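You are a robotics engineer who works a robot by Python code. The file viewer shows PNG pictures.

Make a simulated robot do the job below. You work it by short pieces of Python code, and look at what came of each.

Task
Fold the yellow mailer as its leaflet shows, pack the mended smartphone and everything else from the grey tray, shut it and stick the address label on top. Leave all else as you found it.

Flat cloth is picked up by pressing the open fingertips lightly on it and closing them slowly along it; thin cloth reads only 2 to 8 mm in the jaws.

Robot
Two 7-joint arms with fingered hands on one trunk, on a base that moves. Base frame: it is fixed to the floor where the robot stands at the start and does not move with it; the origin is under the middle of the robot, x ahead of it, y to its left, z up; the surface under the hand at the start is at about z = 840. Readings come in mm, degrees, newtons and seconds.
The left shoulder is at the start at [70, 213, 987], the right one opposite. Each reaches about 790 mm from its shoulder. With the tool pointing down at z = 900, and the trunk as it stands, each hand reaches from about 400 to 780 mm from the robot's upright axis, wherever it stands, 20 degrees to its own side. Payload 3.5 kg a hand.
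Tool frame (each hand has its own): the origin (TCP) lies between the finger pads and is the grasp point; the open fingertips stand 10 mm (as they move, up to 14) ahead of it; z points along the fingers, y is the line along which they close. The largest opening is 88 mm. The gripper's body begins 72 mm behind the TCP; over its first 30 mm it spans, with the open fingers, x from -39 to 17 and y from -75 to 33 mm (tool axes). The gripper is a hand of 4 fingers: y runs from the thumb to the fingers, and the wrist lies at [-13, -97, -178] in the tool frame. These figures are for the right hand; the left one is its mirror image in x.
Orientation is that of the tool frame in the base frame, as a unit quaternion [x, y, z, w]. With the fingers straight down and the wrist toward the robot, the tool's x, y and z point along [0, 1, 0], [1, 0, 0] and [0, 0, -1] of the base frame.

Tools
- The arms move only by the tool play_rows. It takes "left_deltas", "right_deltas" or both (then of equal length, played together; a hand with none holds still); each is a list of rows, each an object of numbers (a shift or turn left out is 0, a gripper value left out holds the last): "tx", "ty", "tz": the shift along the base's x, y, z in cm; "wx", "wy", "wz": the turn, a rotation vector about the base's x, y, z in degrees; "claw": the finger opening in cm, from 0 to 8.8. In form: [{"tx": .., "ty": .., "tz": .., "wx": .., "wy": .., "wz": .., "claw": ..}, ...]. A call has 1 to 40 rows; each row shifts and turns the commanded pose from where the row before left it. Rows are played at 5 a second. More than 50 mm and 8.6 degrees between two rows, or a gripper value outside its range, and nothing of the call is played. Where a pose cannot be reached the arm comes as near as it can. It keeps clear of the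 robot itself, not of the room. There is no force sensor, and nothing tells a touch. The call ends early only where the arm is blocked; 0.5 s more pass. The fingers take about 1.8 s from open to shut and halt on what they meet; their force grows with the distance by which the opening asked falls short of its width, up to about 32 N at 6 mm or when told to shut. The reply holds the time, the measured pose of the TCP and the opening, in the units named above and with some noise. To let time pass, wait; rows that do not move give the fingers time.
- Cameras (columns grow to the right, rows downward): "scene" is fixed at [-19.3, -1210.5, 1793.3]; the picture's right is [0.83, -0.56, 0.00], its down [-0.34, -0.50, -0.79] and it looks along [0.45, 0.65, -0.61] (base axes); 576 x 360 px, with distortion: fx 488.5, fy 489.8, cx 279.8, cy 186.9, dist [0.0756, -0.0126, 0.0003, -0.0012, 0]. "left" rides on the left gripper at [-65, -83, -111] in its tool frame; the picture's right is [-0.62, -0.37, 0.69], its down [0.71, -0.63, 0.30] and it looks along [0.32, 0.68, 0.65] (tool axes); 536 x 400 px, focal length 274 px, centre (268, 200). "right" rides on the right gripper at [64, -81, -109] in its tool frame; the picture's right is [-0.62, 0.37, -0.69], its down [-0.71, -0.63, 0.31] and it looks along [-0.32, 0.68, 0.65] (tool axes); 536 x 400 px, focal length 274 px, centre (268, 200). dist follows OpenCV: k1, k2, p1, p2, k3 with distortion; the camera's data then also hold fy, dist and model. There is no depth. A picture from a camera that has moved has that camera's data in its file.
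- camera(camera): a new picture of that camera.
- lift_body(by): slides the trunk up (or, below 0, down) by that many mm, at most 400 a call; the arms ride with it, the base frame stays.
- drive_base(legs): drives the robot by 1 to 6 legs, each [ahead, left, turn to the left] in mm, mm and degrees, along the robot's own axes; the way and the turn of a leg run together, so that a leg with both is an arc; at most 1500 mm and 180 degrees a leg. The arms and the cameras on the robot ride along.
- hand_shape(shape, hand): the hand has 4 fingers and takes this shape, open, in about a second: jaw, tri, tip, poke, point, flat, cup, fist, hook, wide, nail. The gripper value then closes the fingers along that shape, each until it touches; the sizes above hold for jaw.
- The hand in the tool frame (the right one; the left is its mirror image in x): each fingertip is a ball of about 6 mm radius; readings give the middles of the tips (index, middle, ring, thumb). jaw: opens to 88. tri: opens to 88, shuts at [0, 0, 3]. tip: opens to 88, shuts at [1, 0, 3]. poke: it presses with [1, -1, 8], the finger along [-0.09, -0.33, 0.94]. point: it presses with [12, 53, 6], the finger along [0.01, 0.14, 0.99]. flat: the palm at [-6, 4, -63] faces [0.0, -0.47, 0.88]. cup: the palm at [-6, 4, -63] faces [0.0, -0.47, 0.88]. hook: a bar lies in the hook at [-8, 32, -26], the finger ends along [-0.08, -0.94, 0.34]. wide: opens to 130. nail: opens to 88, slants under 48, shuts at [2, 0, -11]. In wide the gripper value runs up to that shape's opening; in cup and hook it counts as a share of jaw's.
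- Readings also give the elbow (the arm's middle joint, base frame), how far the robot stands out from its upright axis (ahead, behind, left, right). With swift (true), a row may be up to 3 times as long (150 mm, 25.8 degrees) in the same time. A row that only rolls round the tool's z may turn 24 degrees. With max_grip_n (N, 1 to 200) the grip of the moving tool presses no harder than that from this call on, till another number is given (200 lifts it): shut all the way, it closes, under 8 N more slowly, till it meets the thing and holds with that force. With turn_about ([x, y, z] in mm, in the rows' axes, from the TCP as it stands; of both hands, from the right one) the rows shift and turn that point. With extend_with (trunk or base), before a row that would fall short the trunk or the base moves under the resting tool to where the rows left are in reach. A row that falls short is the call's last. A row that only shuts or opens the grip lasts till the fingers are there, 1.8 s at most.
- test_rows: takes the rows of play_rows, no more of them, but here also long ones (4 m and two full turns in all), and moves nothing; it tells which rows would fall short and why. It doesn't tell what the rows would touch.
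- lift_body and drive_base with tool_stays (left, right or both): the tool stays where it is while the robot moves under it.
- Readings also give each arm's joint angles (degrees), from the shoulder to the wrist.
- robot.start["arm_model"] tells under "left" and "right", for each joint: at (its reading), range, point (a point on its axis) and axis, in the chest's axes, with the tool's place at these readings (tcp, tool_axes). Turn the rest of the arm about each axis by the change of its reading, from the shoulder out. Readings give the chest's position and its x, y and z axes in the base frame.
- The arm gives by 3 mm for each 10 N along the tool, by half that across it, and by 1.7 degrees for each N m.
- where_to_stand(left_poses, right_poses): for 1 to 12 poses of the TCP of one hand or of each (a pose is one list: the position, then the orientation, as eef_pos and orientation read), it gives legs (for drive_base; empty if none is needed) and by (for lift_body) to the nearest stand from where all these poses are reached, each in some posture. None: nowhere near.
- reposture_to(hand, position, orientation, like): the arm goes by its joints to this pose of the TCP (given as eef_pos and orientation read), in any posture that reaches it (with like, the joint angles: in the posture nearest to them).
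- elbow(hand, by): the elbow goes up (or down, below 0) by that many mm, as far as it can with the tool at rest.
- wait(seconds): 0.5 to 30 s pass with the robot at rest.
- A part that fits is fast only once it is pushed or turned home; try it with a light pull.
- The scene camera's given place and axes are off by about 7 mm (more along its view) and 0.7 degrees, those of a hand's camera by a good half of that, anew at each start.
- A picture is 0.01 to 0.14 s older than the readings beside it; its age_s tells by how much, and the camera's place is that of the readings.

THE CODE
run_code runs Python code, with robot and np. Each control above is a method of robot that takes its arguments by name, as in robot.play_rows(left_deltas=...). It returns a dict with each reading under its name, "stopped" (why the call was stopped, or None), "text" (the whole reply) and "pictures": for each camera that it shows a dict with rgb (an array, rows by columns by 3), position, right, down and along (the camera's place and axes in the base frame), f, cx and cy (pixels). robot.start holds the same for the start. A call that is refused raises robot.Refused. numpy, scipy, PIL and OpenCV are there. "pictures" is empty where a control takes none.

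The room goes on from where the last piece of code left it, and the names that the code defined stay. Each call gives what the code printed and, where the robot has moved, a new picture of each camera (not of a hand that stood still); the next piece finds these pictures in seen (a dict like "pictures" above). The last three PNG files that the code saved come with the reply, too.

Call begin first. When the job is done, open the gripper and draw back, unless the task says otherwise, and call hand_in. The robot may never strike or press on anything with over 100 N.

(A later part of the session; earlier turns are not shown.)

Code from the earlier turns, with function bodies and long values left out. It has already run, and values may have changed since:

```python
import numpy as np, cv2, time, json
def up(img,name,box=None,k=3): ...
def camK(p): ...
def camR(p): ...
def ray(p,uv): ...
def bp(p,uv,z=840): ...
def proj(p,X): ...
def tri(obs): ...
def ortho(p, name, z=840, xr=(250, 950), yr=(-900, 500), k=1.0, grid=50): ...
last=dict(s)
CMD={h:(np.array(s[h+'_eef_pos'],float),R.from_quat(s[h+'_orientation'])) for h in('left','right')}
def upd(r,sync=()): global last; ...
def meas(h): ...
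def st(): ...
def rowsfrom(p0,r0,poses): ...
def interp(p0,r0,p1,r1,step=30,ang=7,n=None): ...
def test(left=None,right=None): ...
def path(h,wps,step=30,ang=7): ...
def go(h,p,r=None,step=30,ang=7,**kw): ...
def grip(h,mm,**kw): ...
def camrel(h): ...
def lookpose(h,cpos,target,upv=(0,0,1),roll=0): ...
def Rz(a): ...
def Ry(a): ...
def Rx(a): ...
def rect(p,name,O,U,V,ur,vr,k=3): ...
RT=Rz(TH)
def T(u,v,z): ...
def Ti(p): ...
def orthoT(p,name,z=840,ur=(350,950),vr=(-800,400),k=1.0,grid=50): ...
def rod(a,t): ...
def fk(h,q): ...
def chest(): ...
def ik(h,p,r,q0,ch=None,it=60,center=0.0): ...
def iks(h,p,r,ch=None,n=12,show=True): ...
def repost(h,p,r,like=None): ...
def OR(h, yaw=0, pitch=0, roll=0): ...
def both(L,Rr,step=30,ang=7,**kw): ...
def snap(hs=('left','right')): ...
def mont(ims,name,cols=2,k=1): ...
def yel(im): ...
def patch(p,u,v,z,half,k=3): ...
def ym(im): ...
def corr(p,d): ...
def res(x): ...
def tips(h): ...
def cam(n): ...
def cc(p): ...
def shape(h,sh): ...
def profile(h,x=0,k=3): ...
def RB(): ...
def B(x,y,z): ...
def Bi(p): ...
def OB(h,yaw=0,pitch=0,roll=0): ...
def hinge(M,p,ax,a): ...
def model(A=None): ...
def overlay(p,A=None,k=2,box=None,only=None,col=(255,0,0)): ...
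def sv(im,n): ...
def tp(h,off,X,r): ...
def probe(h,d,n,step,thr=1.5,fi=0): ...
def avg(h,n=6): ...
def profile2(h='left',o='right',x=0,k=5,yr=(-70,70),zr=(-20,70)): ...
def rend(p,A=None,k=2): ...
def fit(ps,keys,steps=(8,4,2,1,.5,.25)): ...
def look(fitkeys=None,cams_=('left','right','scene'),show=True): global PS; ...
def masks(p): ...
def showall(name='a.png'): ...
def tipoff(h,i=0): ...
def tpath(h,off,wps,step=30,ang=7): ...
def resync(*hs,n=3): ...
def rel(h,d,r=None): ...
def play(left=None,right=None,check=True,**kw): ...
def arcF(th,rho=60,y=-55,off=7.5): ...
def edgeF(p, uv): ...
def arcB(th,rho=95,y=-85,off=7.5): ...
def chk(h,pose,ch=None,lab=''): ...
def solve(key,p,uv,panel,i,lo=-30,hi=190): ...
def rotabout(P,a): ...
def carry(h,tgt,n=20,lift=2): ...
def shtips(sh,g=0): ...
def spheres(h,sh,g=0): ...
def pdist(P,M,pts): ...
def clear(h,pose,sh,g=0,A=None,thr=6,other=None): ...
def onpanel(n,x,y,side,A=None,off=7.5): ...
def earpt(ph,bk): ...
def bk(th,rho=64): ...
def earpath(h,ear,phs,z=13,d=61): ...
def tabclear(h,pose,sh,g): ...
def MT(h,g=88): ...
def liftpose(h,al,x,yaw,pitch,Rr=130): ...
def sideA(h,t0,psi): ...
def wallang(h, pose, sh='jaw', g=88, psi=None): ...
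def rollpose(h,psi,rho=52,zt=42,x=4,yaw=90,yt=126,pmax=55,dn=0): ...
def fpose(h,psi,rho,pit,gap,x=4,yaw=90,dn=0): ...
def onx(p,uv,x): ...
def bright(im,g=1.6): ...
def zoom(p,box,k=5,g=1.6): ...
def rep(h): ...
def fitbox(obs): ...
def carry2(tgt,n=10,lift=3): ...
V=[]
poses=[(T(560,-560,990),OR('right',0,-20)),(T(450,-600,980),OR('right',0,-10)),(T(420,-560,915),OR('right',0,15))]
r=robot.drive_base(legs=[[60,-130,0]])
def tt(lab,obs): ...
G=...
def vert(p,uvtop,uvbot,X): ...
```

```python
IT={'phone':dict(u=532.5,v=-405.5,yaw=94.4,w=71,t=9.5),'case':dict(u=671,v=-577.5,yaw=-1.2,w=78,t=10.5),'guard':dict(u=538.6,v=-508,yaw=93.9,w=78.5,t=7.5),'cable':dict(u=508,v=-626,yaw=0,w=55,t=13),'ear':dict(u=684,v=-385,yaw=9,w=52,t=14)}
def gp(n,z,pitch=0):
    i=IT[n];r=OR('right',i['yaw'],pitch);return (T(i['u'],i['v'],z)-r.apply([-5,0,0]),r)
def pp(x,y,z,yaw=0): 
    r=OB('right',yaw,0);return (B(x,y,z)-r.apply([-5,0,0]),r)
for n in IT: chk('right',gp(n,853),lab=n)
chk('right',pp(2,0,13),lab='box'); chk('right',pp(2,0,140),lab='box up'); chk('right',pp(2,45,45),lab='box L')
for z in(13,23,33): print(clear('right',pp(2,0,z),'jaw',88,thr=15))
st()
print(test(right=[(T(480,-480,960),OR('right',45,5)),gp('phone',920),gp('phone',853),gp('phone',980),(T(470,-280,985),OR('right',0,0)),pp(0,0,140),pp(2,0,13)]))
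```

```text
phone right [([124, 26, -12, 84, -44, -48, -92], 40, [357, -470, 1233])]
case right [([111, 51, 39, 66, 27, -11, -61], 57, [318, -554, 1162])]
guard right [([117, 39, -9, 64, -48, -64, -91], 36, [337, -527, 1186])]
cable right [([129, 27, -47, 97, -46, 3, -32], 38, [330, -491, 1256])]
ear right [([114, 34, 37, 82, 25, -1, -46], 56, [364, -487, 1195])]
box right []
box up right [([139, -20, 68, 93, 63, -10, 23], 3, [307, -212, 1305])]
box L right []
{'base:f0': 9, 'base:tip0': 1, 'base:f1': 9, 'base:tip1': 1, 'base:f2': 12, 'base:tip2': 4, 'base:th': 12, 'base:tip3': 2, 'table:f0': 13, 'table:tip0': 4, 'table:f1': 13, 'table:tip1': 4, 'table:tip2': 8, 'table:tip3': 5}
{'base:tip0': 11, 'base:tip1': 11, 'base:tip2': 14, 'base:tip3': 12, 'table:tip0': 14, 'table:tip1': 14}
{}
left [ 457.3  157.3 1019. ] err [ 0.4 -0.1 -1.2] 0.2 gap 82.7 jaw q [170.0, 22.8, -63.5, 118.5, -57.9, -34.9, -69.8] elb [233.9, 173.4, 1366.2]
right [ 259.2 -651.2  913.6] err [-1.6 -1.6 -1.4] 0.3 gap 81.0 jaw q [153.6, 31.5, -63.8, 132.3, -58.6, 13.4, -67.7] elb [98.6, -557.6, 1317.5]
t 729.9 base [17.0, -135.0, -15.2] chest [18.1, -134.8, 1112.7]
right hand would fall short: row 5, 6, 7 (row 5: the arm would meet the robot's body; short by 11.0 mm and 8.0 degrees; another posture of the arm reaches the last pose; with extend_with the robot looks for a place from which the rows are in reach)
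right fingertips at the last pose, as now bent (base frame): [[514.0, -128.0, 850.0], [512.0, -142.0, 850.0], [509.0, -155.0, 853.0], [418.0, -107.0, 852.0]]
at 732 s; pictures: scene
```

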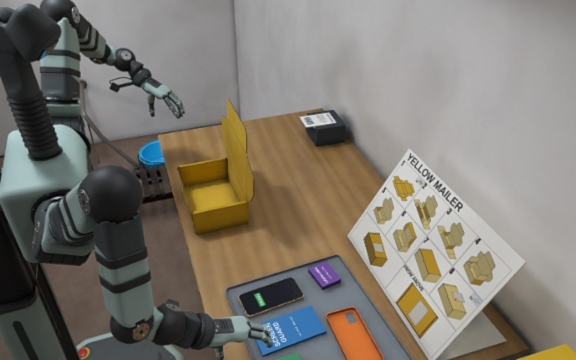

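```python
def CH(u,v,z=1112,hd=0): return (T(u,v,z),(RT*Rz(hd)).as_matrix())
for stand in [(0,100),(0,200),(-60,150),(-60,250),(-100,100)]:
    print(stand)
    for ps in [pp(2,0,13),pp(2,0,140),pp(2,45,45)]: chk('right',ps,ch=CH(*stand))
print('tray')
for stand in [(0,-200),(20,-280)]:
    print(stand)
    for n in IT: chk('right',gp(n,853),ch=CH(*stand),lab=n)
```

```text
(0, 100)
 right [([122, 15, 45, 118, 50, 24, 7], 26, [326, -167, 1247])]
 right [([140, 19, 52, 120, 55, 4, 5], 24, [265, -189, 1319])]
 right [([125, 8, 51, 115, 54, 17, 12], 29, [321, -131, 1266])]
(0, 200)
 right [([121, 40, 45, 123, 48, 29, -17], 21, [284, -188, 1214])]
 right [([140, 41, 51, 124, 59, 8, -13], 20, [234, -190, 1280])]
 right [([131, 25, 39, 124, 44, 21, -2], 20, [292, -118, 1275])]
(-60, 150)
 right [([123, 20, 37, 107, 37, 18, -10], 37, [260, -148, 1243])]
 right [([141, 22, 40, 108, 44, 0, -9], 29, [205, -154, 1313])]
 right [([124, 15, 44, 106, 45, 14, -4], 38, [261, -121, 1255])]
(-60, 250)
 right [([117, 46, 47, 107, 42, 20, -35], 37, [214, -160, 1192])]
 right [([135, 45, 49, 108, 54, 4, -31], 30, [180, -154, 1257])]
 right [([122, 37, 47, 109, 47, 17, -24], 35, [229, -125, 1224])]
(-100, 100)
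 right [([117, 12, 42, 93, 41, 12, -10], 35, [240, -153, 1223])]
 right [([134, 12, 43, 94, 45, -4, -9], 35, [194, -154, 1299])]
 right [([119, 6, 48, 90, 47, 8, -6], 29, [238, -122, 1235])]
tray
(0, -200)
phone right [([118, 24, 8, 77, -26, -51, -91], 47, [322, -528, 1211])]
case right [([106, 37, 41, 57, 28, -12, -53], 55, [314, -573, 1156])]
guard right [([111, 31, 2, 58, -45, -63, -83], 39, [315, -566, 1172])]
cable right [([118, 76, 51, 100, 43, 9, -70], 41, [158, -694, 1137])]
ear right [([107, 17, 39, 63, 27, -7, -39], 40, [350, -483, 1174])]
(20, -280)
phone right [([114, 30, 38, 87, 13, -41, -108], 53, [340, -623, 1199])]
case right [([113, 32, 35, 74, 27, -2, -39], 55, [337, -634, 1189])]
guard right [([119, 21, -3, 78, -41, -48, -84], 43, [343, -602, 1218])]
cable right [([115, 73, 55, 114, 47, 21, -56], 30, [195, -767, 1142])]
ear right [([106, 12, 47, 67, 35, 0, -35], 35, [376, -530, 1175])]
at 732 s; pictures: none, as the robot has not moved
```

```python
def basepos():
    x,y,hd=last['robot x, y, heading'];t=Ti(np.array([x,y,0.]));return t[0],t[1],hd+15
def drive(u,v,hd=0):
    u0,v0,h0=basepos();d=Rz(-h0).apply([u-u0,v-v0,0])
    r=robot.drive_base(legs=[[float(d[0]),float(d[1]),float(hd-h0)]]);upd(r,('left','right'))
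    if r['stopped']: print('DRIVE STOPPED',r['stopped'])
    upd(robot.wait(seconds=0.5),('left','right')); print('base',np.round(basepos(),1))
go('right',T(480,-500,1000),OR('right',30,10))
drive(0,-200)
ps=gp('phone',960)
q,e,_=ik('right',*ps,[125,35,35,85,10,-50,-100]);print(q,e)
repost('right',*ps,like=q)
st()
p=cam('right'); orthoT(p,'a.png',z=852,ur=(430,780),vr=(-700,-330),k=2.5)
```

```text
base [  -0.7 -204.8    0.4]
[ 129.8   33.7   28.3   81.2   12.1  -60.5 -107.7] 0.00010710932471818892
left [ 386.3  101.  1019.6] err [-1.7 -0.4 -1.6] 0.0 gap 82.7 jaw q [170.0, 22.9, -63.6, 118.7, -57.9, -34.8, -70.1] elb [162.1, 112.8, 1365.7]
right [ 404.4 -527.4  959.6] err [-0.1  1.2 -0.4] 0.3 gap 81.0 jaw q [130.0, 33.2, 26.6, 81.5, 9.1, -60.2, -105.8] elb [130.5, -614.7, 1255.8]
t 741.4 base [-53.7, -197.6, -14.6] chest [-51.0, -195.3, 1113.9]
at 741 s; pictures: scene, right, left, a.png
```

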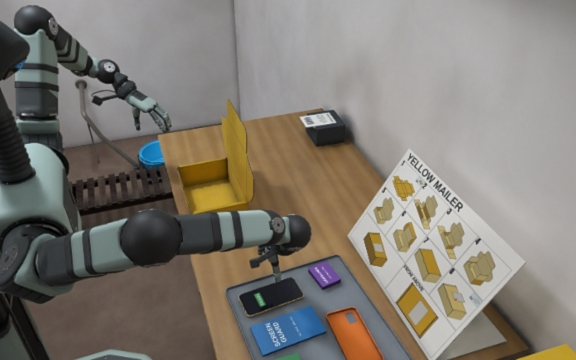

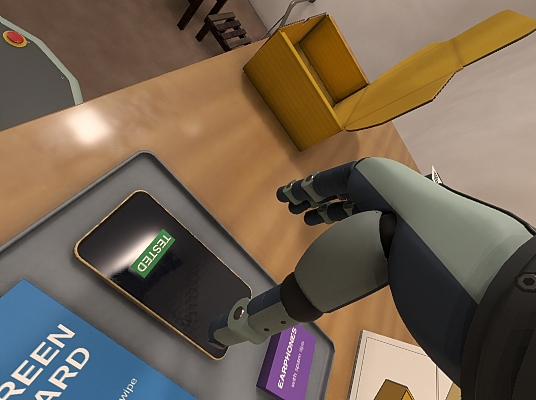

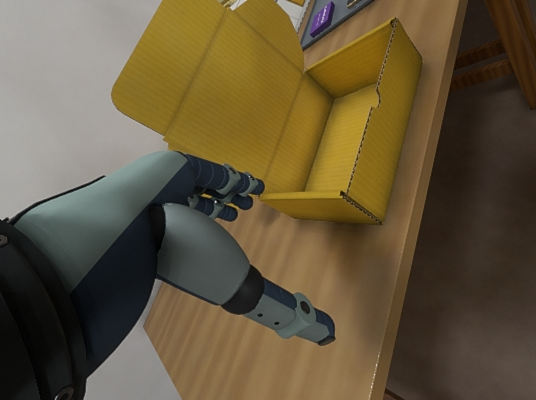

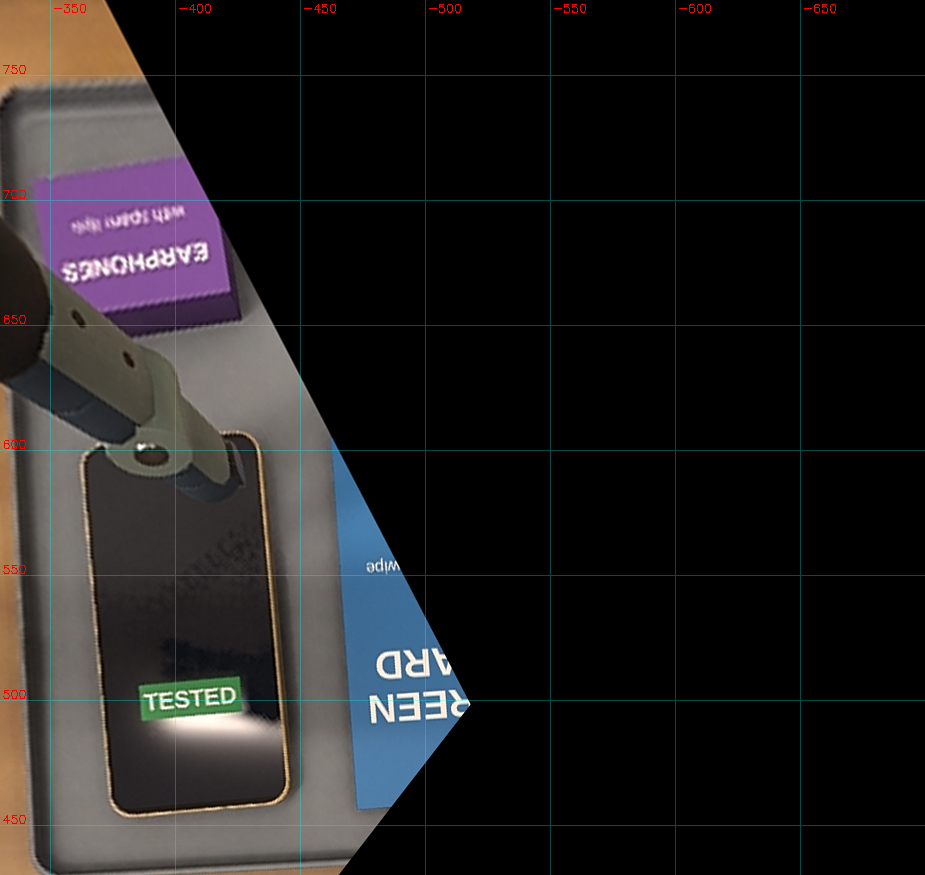

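```python
IT['phone'].update(u=531.5,v=-404.5)
print(last['right_fingertips'])
shape('right','wide')
grip('right',94); print(last['right_finger_gap'],last['right_fingertips'])
go('right',*gp('phone',875)); print(last['right_finger_gap'],Ti(tips('right')))
```

```text
[[4.7, 47.9, 2.5], [-8.8, 49.7, 2.8], [-22.7, 51.8, -0.4], [-0.2, -49.8, 1.5]]
right wide [[4.6, 71.5, -11.9], [-9.1, 70.1, -11.0], [-22.6, 68.8, -12.1], [-2.8, -69.4, -11.9]] 128.6
87.4 [[5.1, 45.9, 3.3], [-9.3, 49.3, 2.3], [-22.8, 53.1, -0.7], [0.0, -45.1, 1.8]]
93.4 [[ 517.9 -354.2  873.8]
 [ 532.4 -351.6  872.6]
 [ 545.6 -351.   875.3]
 [ 530.1 -458.9  874.2]]
at 747 s; pictures: scene, right
```

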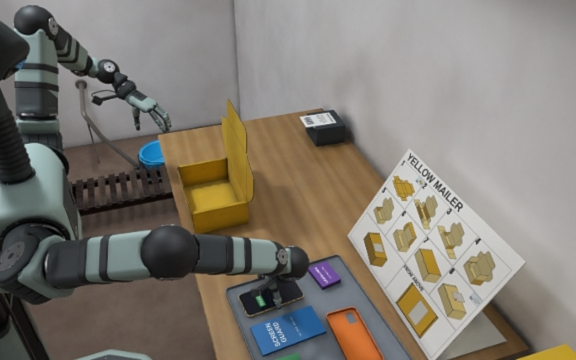

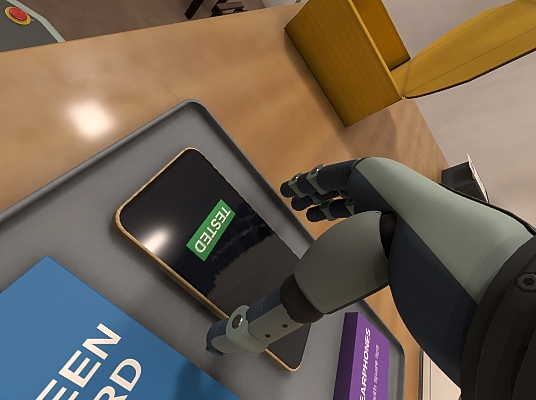

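```python
def down(h,z0,zmin,step=1.5,thr=1.2):
    p=CMD[h][0].copy();p[2]=z0;go(h,p,step=10);e0=meas(h)[0][2]-CMD[h][0][2]
    while CMD[h][0][2]-step>=zmin:
        go(h,CMD[h][0]-[0,0,step]);e=meas(h)[0][2]-CMD[h][0][2];print('z',round(CMD[h][0][2],1),'err',round(e,1),'e0',round(e0,1),'tips z',tips(h)[:,2])
        if e-e0>thr and e>thr: break
down('right',856,846)
```

```text
z 854.5 err 0.8 e0 0.8 tips z [854.4 853.2 855.9 854.8]
z 853.0 err -0.3 e0 0.8 tips z [851.8 850.6 853.3 852.2]
z 851.5 err 0.8 e0 0.8 tips z [851.4 850.2 852.9 851.8]
z 850.0 err 0.6 e0 0.8 tips z [850.  848.9 851.5 849.8]
z 848.5 err 1.8 e0 0.8 tips z [849.7 848.6 851.3 849.5]
z 847.0 err 3.6 e0 0.8 tips z [850.2 850.  851.9 849.6]
at 751 s; pictures: scene, right
```

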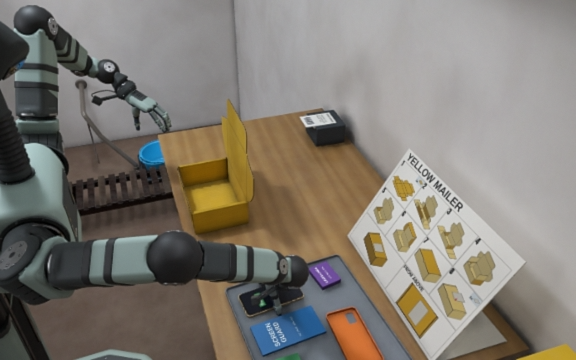

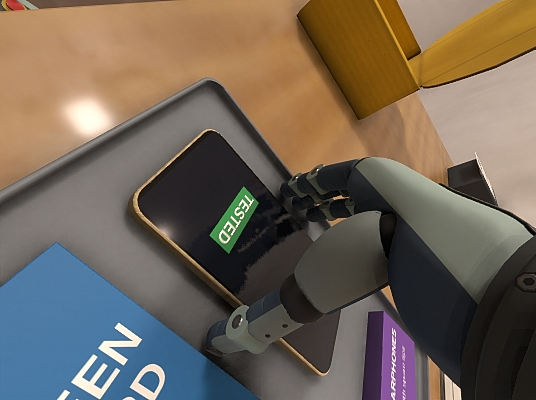

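```python
p=CMD['right'][0].copy();p[2]=851.3;go('right',p)
grip('right',40,max_grip_n=20); play(right=[CMD['right'][:2]]*2)
print(last['right_finger_gap'],last['right_fingertips'],meas('right')[0]-CMD['right'][0],tips('right')[:,2])
go('right',CMD['right'][0]+[0,0,16],step=4)
print(last['right_finger_gap'],last['right_fingertips'])
sv(zoom(cam('right'),(100,100,420,400),3,1.3),'a.png')
```

```text
68.9 [[5.3, 35.2, 2.4], [-9.5, 36.9, 2.3], [-23.5, 37.1, -0.5], [-0.2, -43.3, 2.9]] [-0.1  0.1  2.1] [851.1 851.2 854.  850.3]
68.9 [[5.3, 35.2, 2.4], [-9.5, 36.9, 2.3], [-22.9, 35.8, 0.2], [0.8, -42.9, 3.3]]
at 755 s; pictures: scene, right, a.png
```

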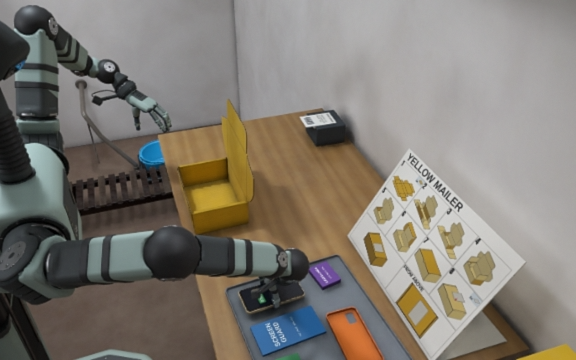

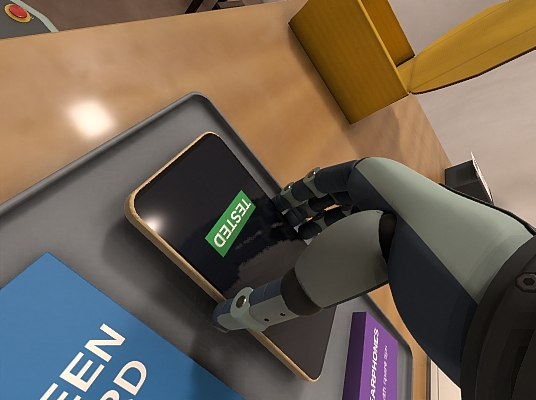

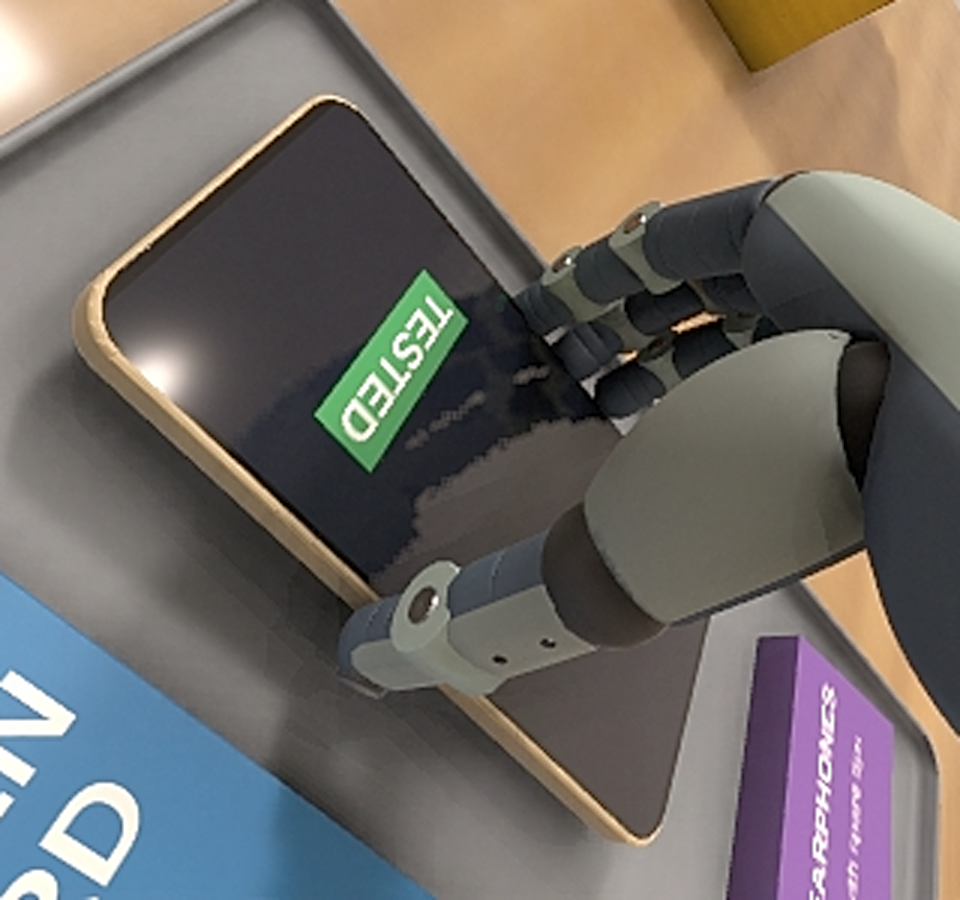

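```python
def intool(h,p,uv,zt):
    # pixel -> tool frame point on plane z_tool=zt
    P,r=meas(h);v=r.inv().apply(ray(p,uv)[0]);o=r.inv().apply(np.array(p['position'])-P);return o+v*(zt-o[2])/v[2]
p=cam('right')
print([intool('right',p,uv,1) for uv in[(128,200),(210,130),(316,381)]])
play(right=path('right',[(CMD['right'][0]+[0,0,12],None),(T(515,-300,880),OR('right',60,0)),(T(500,-250,880),OR('right',25,0))],step=14,ang=4))
print(last['right_finger_gap'],last['right_fingertips'])
p=cam('right'); sv(zoom(p,(100,100,420,400),3,1.3),'a.png')
```

```text
[array([ 69.5, -33.2,   1. ]), array([68.9, 32.9,  1. ]), array([-71.8, -37.6,   1. ])]
68.0 [[5.3, 35.2, 2.4], [-8.7, 37.4, 3.1], [-22.9, 32.1, 0.3], [0.8, -42.9, 3.3]]
at 759 s; pictures: scene, right, a.png
```

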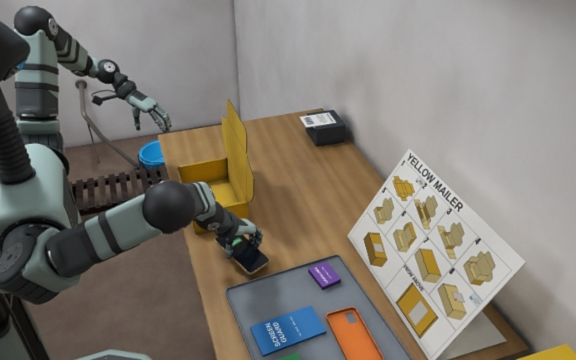

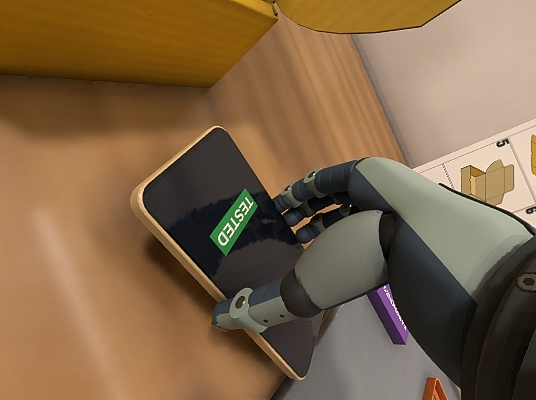

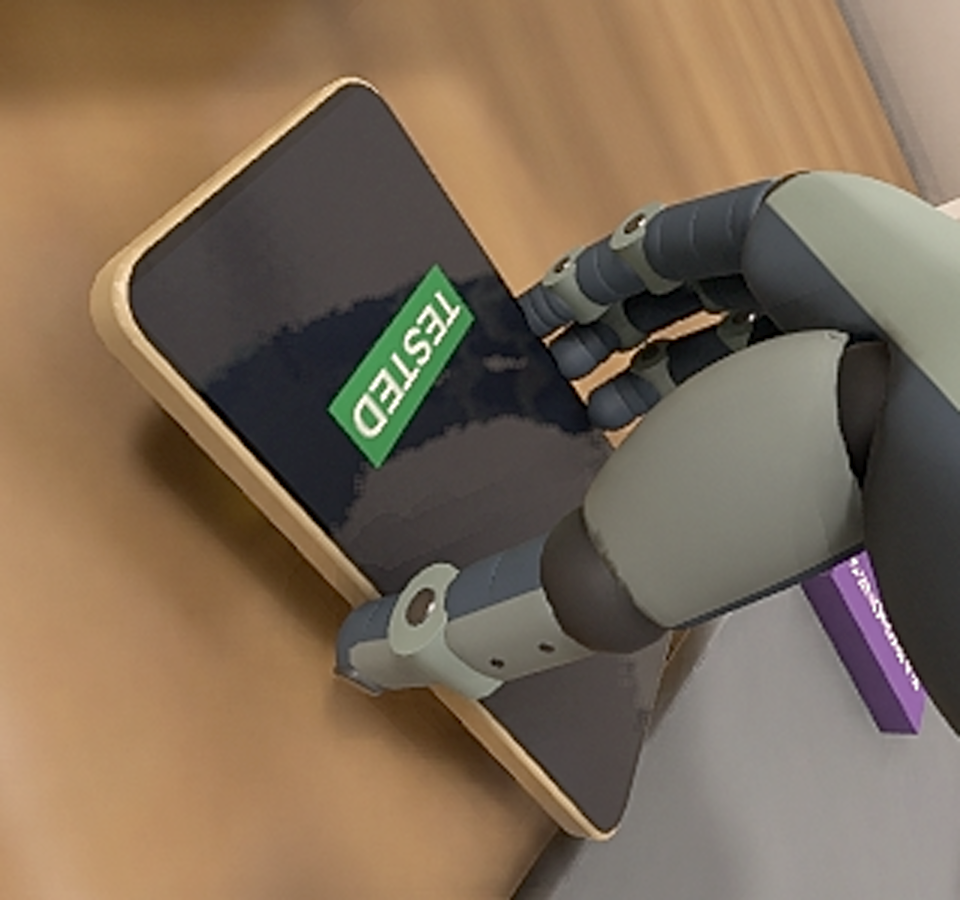

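```python
play(right=path('right',[(T(500,-240,864),None)],step=8))
play(right=path('right',[(T(500,-240,851),None)],step=3))
print(last['right_finger_gap'],last['right_fingertips'],meas('right')[0]-CMD['right'][0])
p=cam('right'); sv(zoom(p,(100,100,420,400),3,1.3),'a.png')
```

```text
65.0 [[4.2, 33.4, 2.2], [-9.4, 34.9, 4.1], [-22.3, 29.5, -0.1], [-0.3, -39.6, 3.1]] [-0.5  0.   4.4]
at 761 s; pictures: scene, right, a.png
```

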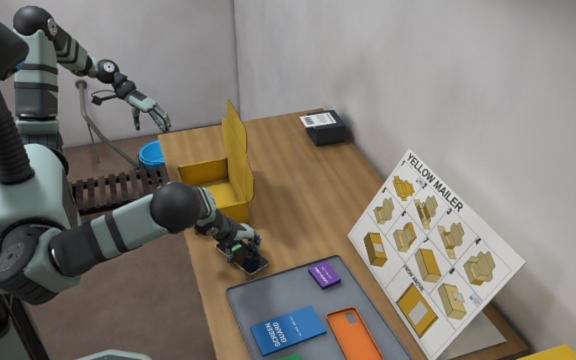

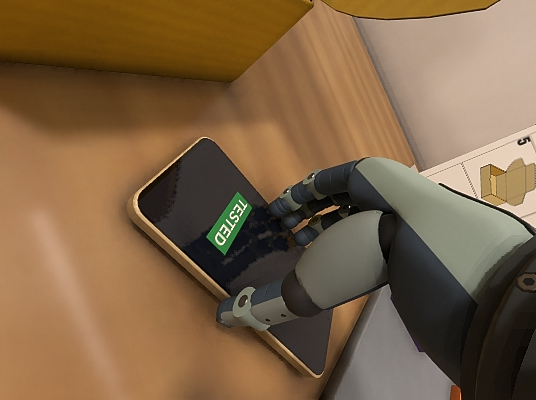

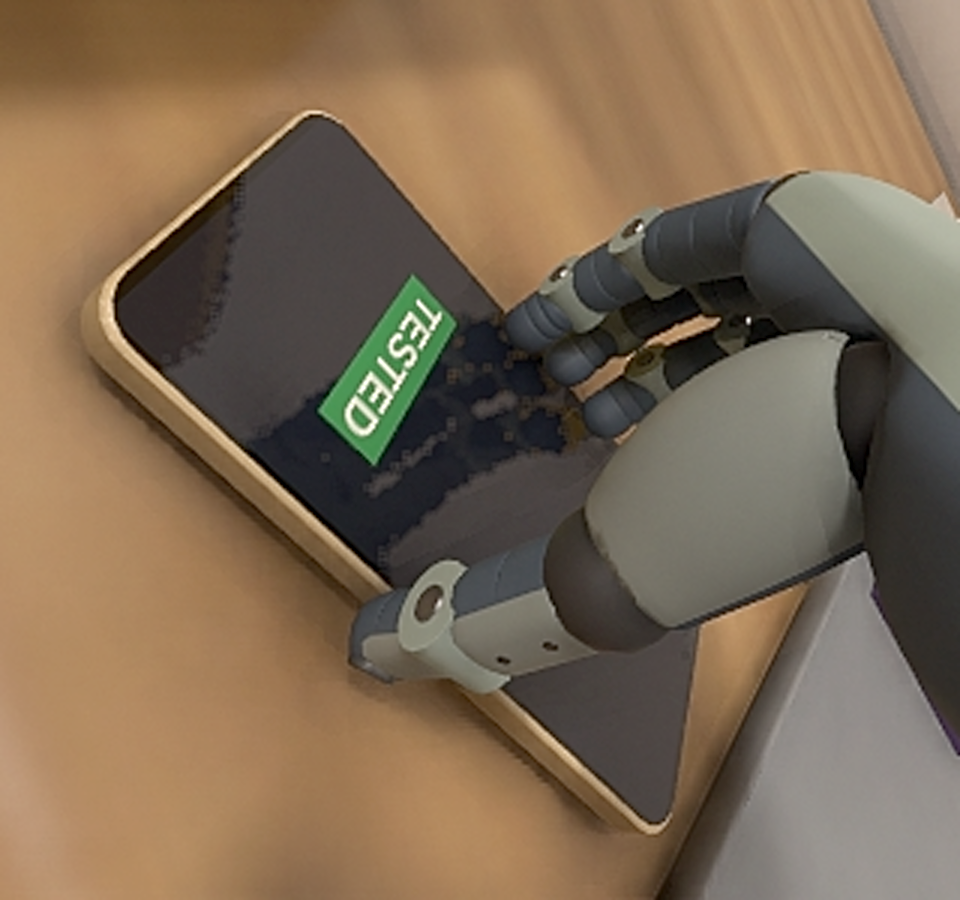

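```python
go('right',CMD['right'][0]+[0,0,3])
grip('right',94)
go('right',CMD['right'][0]+[0,0,25],step=12)
p=cam('right'); orthoT(p,'a.png',z=848,ur=(400,620),vr=(-350,-120),k=4,grid=20)
sv(zoom(p,(100,130,340,400),4,1.3),'b.png'); PH=p
```

```text
at 765 s; pictures: scene, right, a.png, b.png
```

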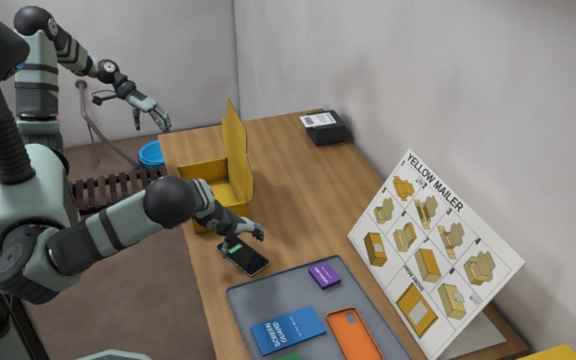

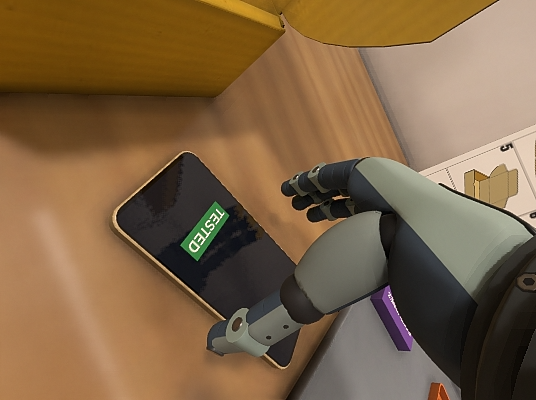

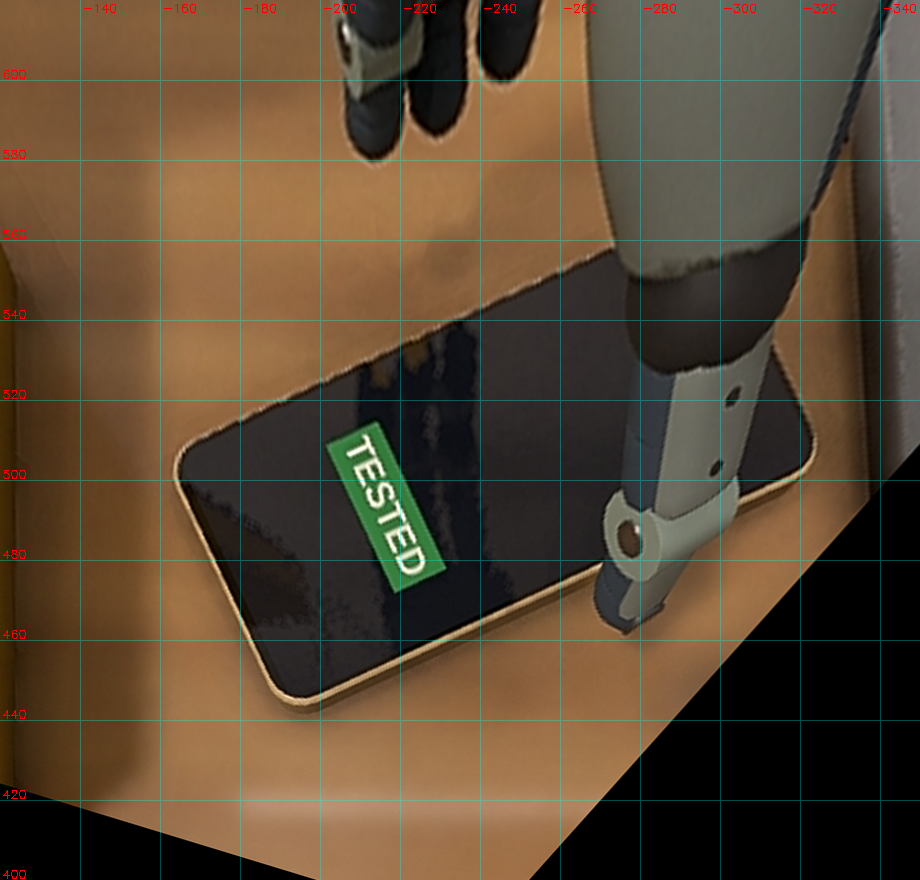

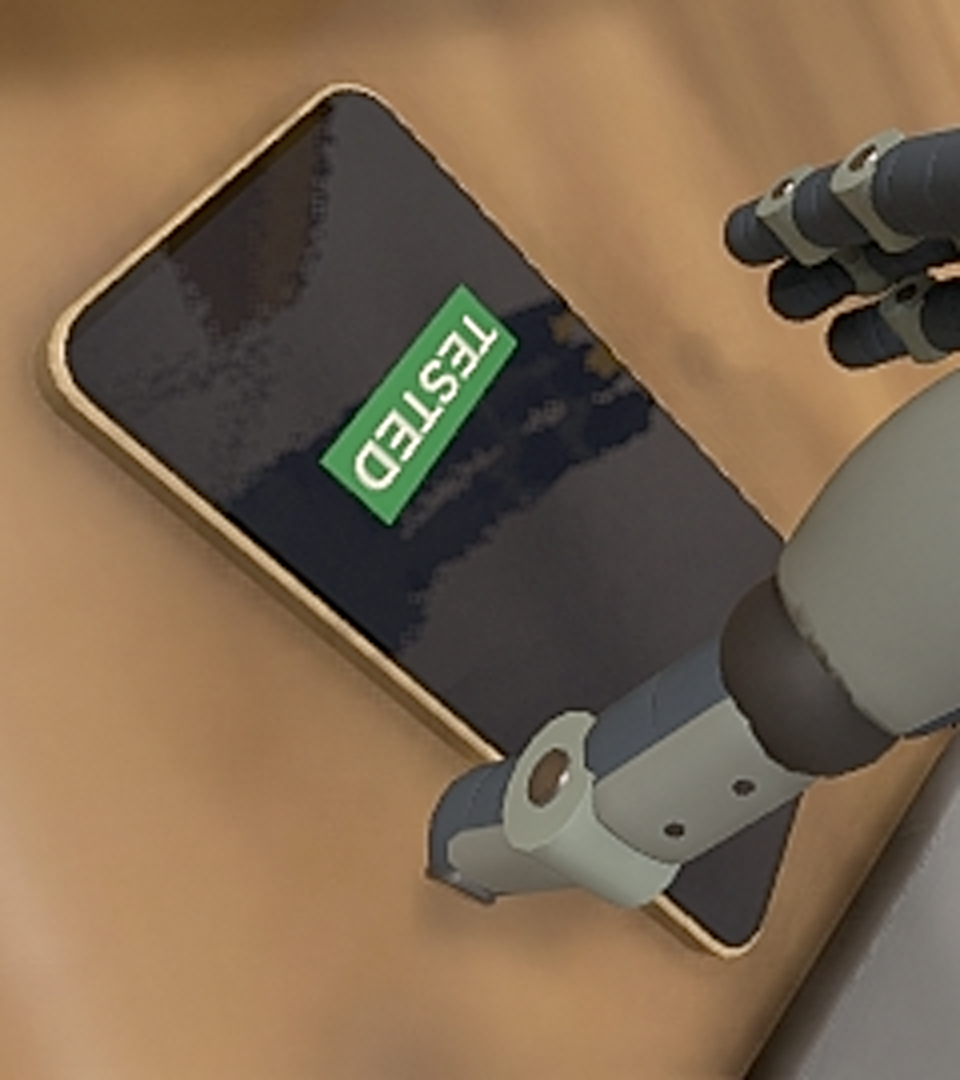

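```python
IT['phone'].update(u=505.3,v=-243.7,yaw=24.5)
def drives(u,v,hd=0,stay='right'):
    u0,v0,h0=basepos();d=Rz(-h0).apply([u-u0,v-v0,0])
    r=robot.drive_base(legs=[[float(d[0]),float(d[1]),float(hd-h0)]],tool_stays=stay);upd(r,('left','right'))
    if r['stopped']: print('DRIVE STOPPED',r['stopped'])
    upd(robot.wait(seconds=0.5),('left','right')); print('base',np.round(basepos(),1))
go('right',CMD['right'][0]+[0,0,20])
drives(-40,120)
shape('right','tri')
st()
print(test(right=[gp('phone',853),gp('phone',950),(T(485,-130,950),OR('right',5,0)),pp(0,0,110),pp(0,0,13)]))
```

```text
base [-38.4 118.8  -0.3]
right tri [[7.2, 50.6, 1.6], [-7.0, 50.1, 2.4], [-21.4, -5.6, -43.1], [0.5, -50.3, 1.2]] 81.8
left [ 437.8  418.4 1019.2] err [ 0.   0.  -0.1] 0.0 gap 82.7 jaw q [170.1, 22.7, -63.6, 118.6, -57.9, -35.0, -69.8] elb [208.5, 433.8, 1366.7]
right [ 420.3 -363.4  900.9] err [0. 0. 0.] 0.0 gap 81.8 tri q [137.2, 58.2, 22.5, 95.4, 24.7, -14.2, -75.2] elb [70.9, -368.6, 1215.1]
t 773.9 base [-6.3, 124.6, -15.3] chest [-3.0, 126.0, 1112.0]
every row is in reach
right fingertips at the last pose, as now bent (base frame): [[516.0, -126.0, 850.0], [512.0, -140.0, 849.0], [454.0, -139.0, 896.0], [417.0, -107.0, 851.0]]
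at 774 s; pictures: scene, right, left
```

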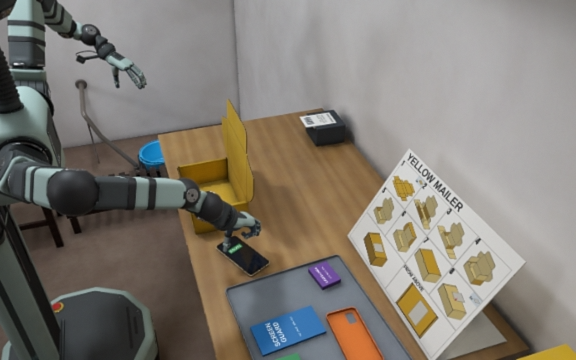

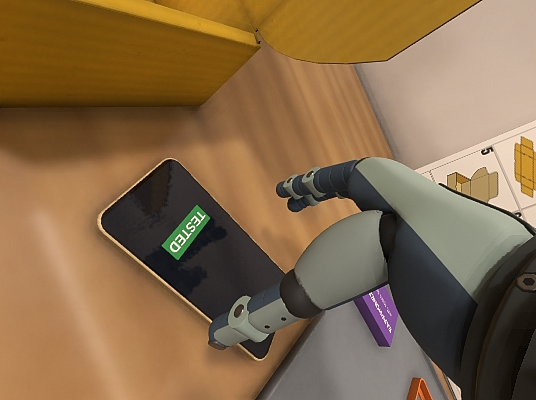

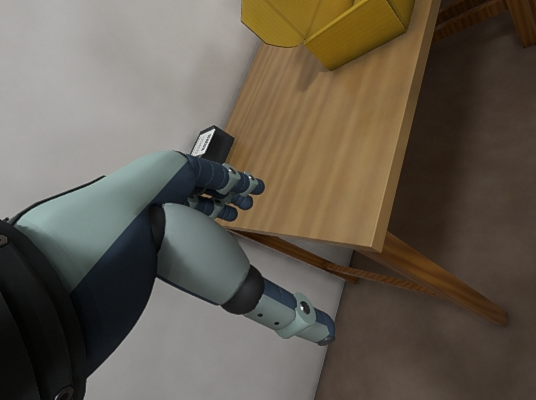

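```python
def gp(n,z,pitch=0,xo=0):
    i=IT[n];r=OR('right',i['yaw'],pitch);return (T(i['u'],i['v'],z)-r.apply([xo,0,0]),r)
def pp(x,y,z,yaw=0,xo=0): 
    r=OB('right',yaw,0);return (B(x,y,z)-r.apply([xo,0,0]),r)
def hs(): print('gap',last['right_finger_gap'],np.array(last['right_fingertips'])[[0,1,3]].round(1).tolist(),'err',meas('right')[0]-CMD['right'][0],'tips z',tips('right')[[0,1,3],2])
go('right',*gp('phone',865))
down('right',852,844,thr=2)
grip('right',40,max_grip_n=200); play(right=[CMD['right'][:2]]); hs()
go('right',CMD['right'][0]+[0,0,10],step=3); hs()
a=cam('right')
for i in range(3): upd(robot.wait(seconds=3)); hs()
b=cam('right')
mont([zoom(a,(100,100,360,400),3,1.3),zoom(b,(100,100,360,400),3,1.3)],'a.png')
```

```text
z 850.5 err -0.5 e0 -1.7 tips z [848.4 847.6 896.2 848.8]
z 849.0 err 0.8 e0 -1.7 tips z [848.2 847.5 896.  848.5]
z 847.5 err 1.8 e0 -1.7 tips z [847.9 846.1 895.5 847.9]
z 846.0 err 2.9 e0 -1.7 tips z [847.8 846.6 895.  847.1]
gap 67.1 [[7.2, 38.1, 2.2], [-7.1, 38.4, 2.9], [0.5, -40.5, 2.5]] err [ 1.8 -1.6  2.6] tips z [846.6 845.9 845.9]
gap 68.0 [[7.1, 36.6, 2.9], [-7.1, 38.4, 2.9], [0.5, -40.5, 2.5]] err [-0.9 -1.7 -1.3] tips z [851.8 851.8 852.2]
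gap 68.0 [[7.1, 36.6, 2.9], [-7.1, 38.4, 2.9], [0.5, -40.5, 2.5]] err [-0.6 -1.8 -1.2] tips z [851.9 852.  852.2]
gap 68.0 [[7.1, 36.6, 2.9], [-7.1, 38.4, 2.9], [-1.0, -39.8, 2.4]] err [-0.5 -1.8 -1.2] tips z [851.9 852.  852.4]
gap 66.7 [[7.1, 36.6, 2.9], [-6.5, 36.6, 2.7], [-1.1, -41.0, 2.7]] err [-0.5 -1.8 -1.2] tips z [851.9 852.2 852. ]
at 791 s; pictures: scene, right, a.png
```

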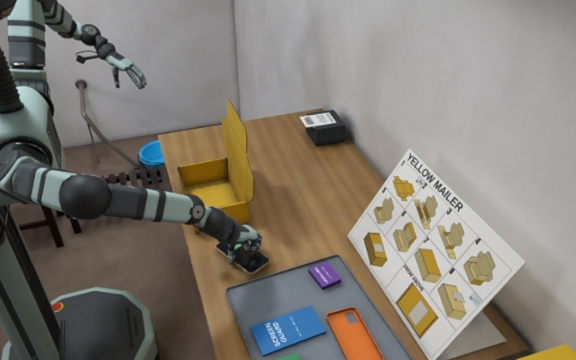

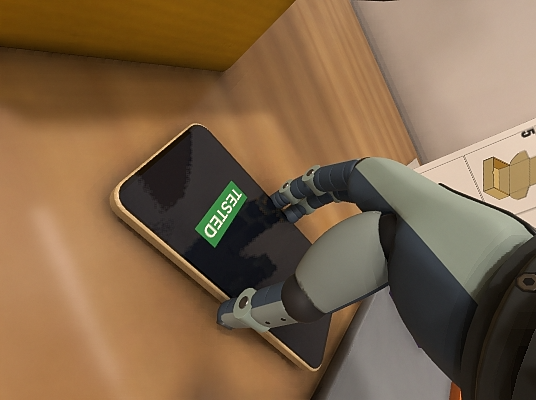

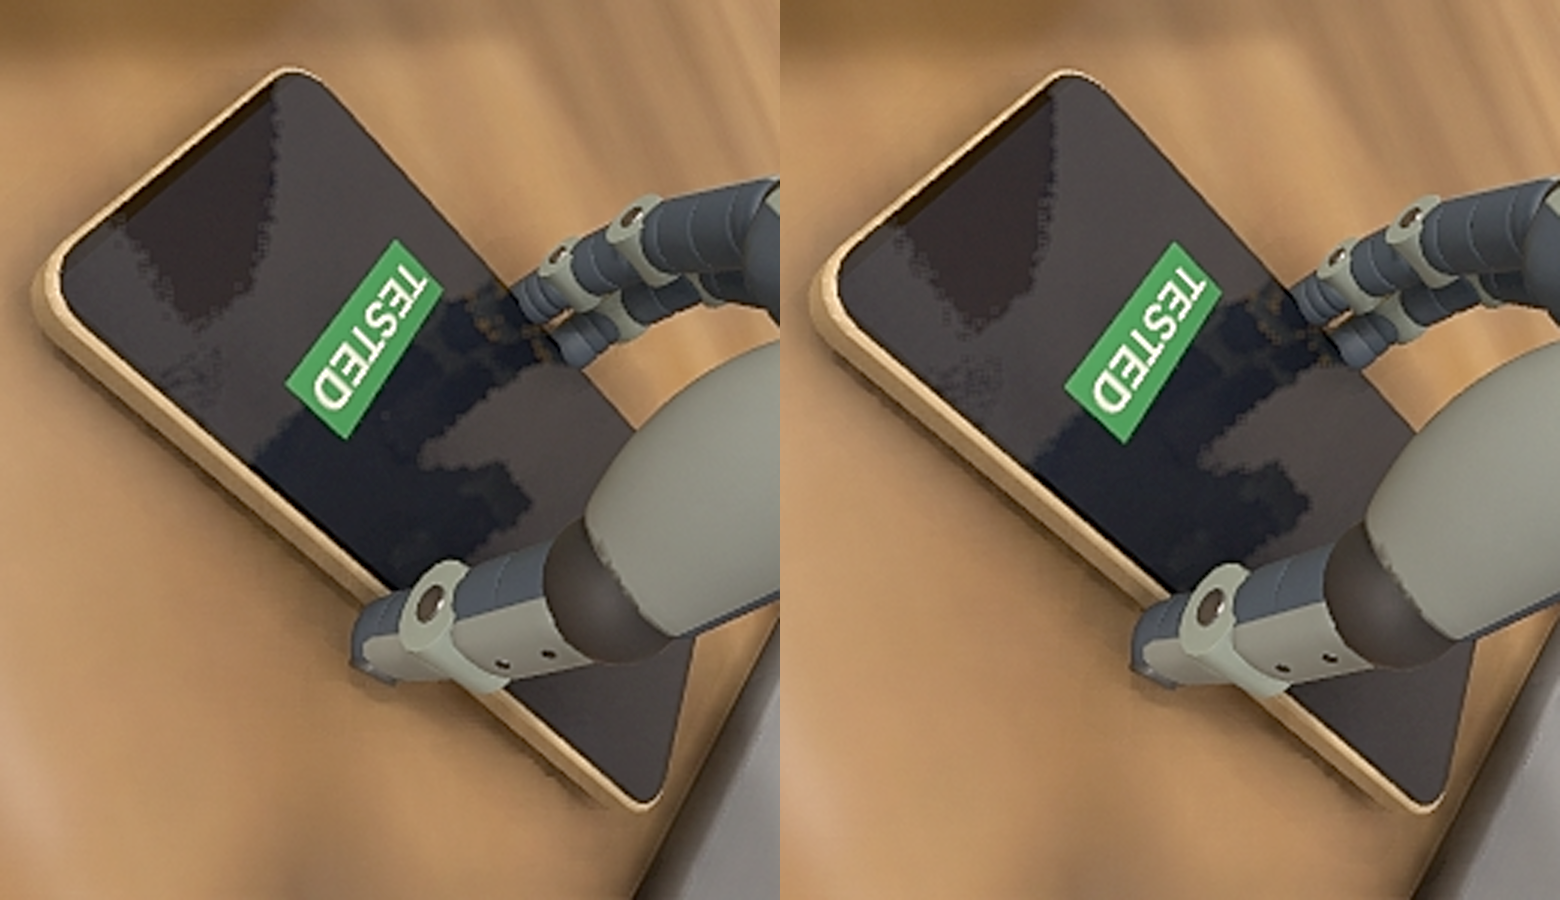

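```python
p0=CMD['right'][0].copy();r0=CMD['right'][1]
go('right',p0+[0,0,12],step=4); hs(); a=cam('right')
p1=p0+[0,0,12]
play(right=[(p1+RT.apply(d),r0) for d in[(0,0,8),(0,12,8),(0,24,4),(0,12,0),(0,0,0),(0,0,8),(0,0,0)]]); hs()
upd(robot.wait(seconds=2)); hs()
b=cam('right')
mont([zoom(a,(100,100,360,400),3,1.3),zoom(b,(100,100,360,400),3,1.3)],'a.png')
```

```text
gap 66.7 [[7.1, 36.6, 2.9], [-6.5, 36.6, 2.7], [-1.1, -41.0, 2.7]] err [-1.5 -1.6 -0.3] tips z [864.8 865.1 864.9]
gap 66.7 [[7.1, 36.6, 2.9], [-6.5, 36.6, 2.7], [0.0, -40.6, 2.2]] err [-1.1 -1.5 -0.6] tips z [864.5 864.7 865.2]
gap 65.7 [[8.3, 35.9, 2.7], [-6.5, 36.6, 2.7], [-0.8, -41.2, 1.6]] err [-1.3 -1.7 -0.6] tips z [864.7 864.8 865.7]
at 796 s; pictures: scene, right, a.png
```

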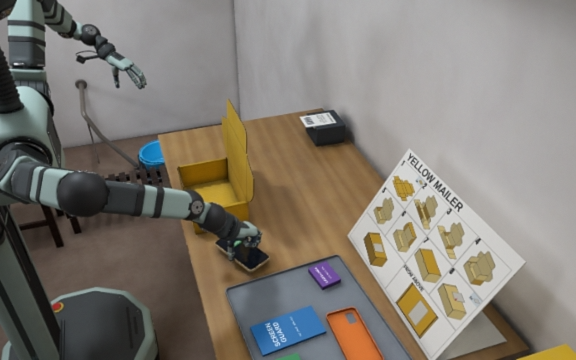

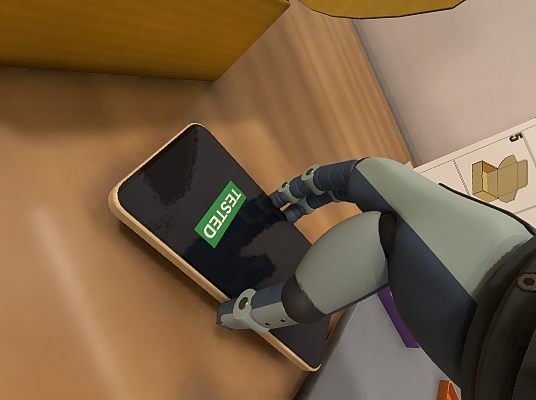

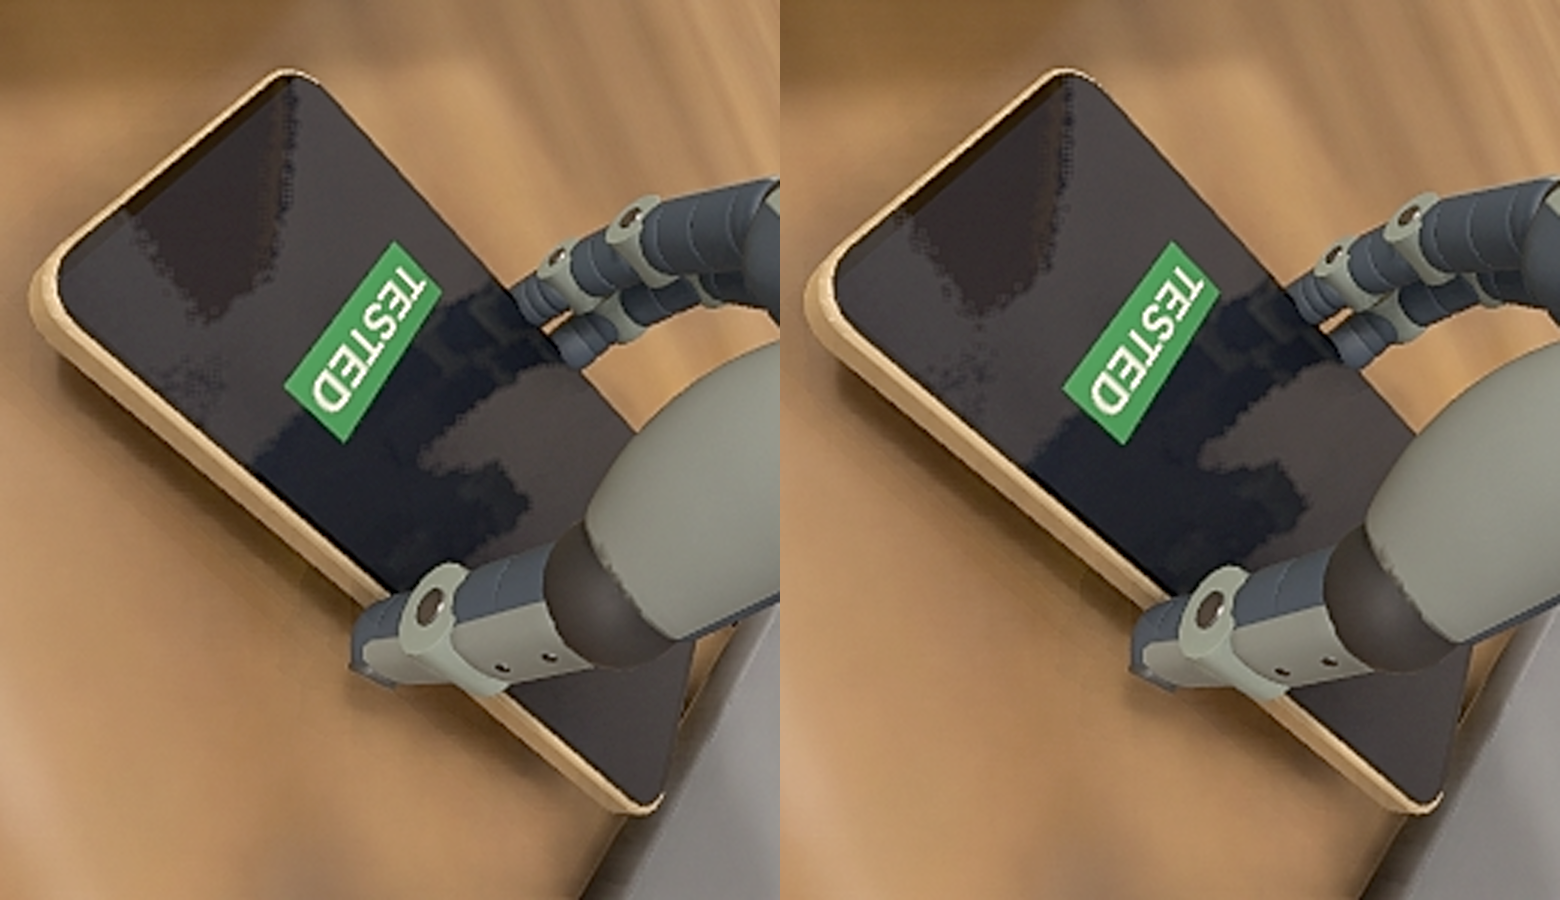

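```python
W=path('right',[(T(492,-240,910),OR('right',12,0)),(T(485,-215,952),OR('right',0,0))],step=14,ang=4)
CM=CMD['right'];CMD['right']=W[-1];W+=path('right',[pp(3,0,111)],step=20);CMD['right']=W[-1];W+=path('right',[pp(3,0,22)],step=12);CMD['right']=CM
print([c for c in[clear('right',p,'jaw',70,thr=8) for p in W] if c])
play(right=W); hs()
down('right',856,848,thr=1.0)
look()
```

```text
[]
gap 65.9 [[8.3, 35.9, 2.7], [-6.5, 36.6, 2.7], [-0.8, -41.2, 1.6]] err [ 0.7 -0.4 -1.2] tips z [858.4 858.5 859.9]
z 854.5 err -0.3 e0 -1.1 tips z [851.3 851.4 909.9 852.8]
z 853.0 err 1.2 e0 -1.1 tips z [851.3 851.4 909.9 852.8]
at 803 s; pictures: scene, right, a.png
```

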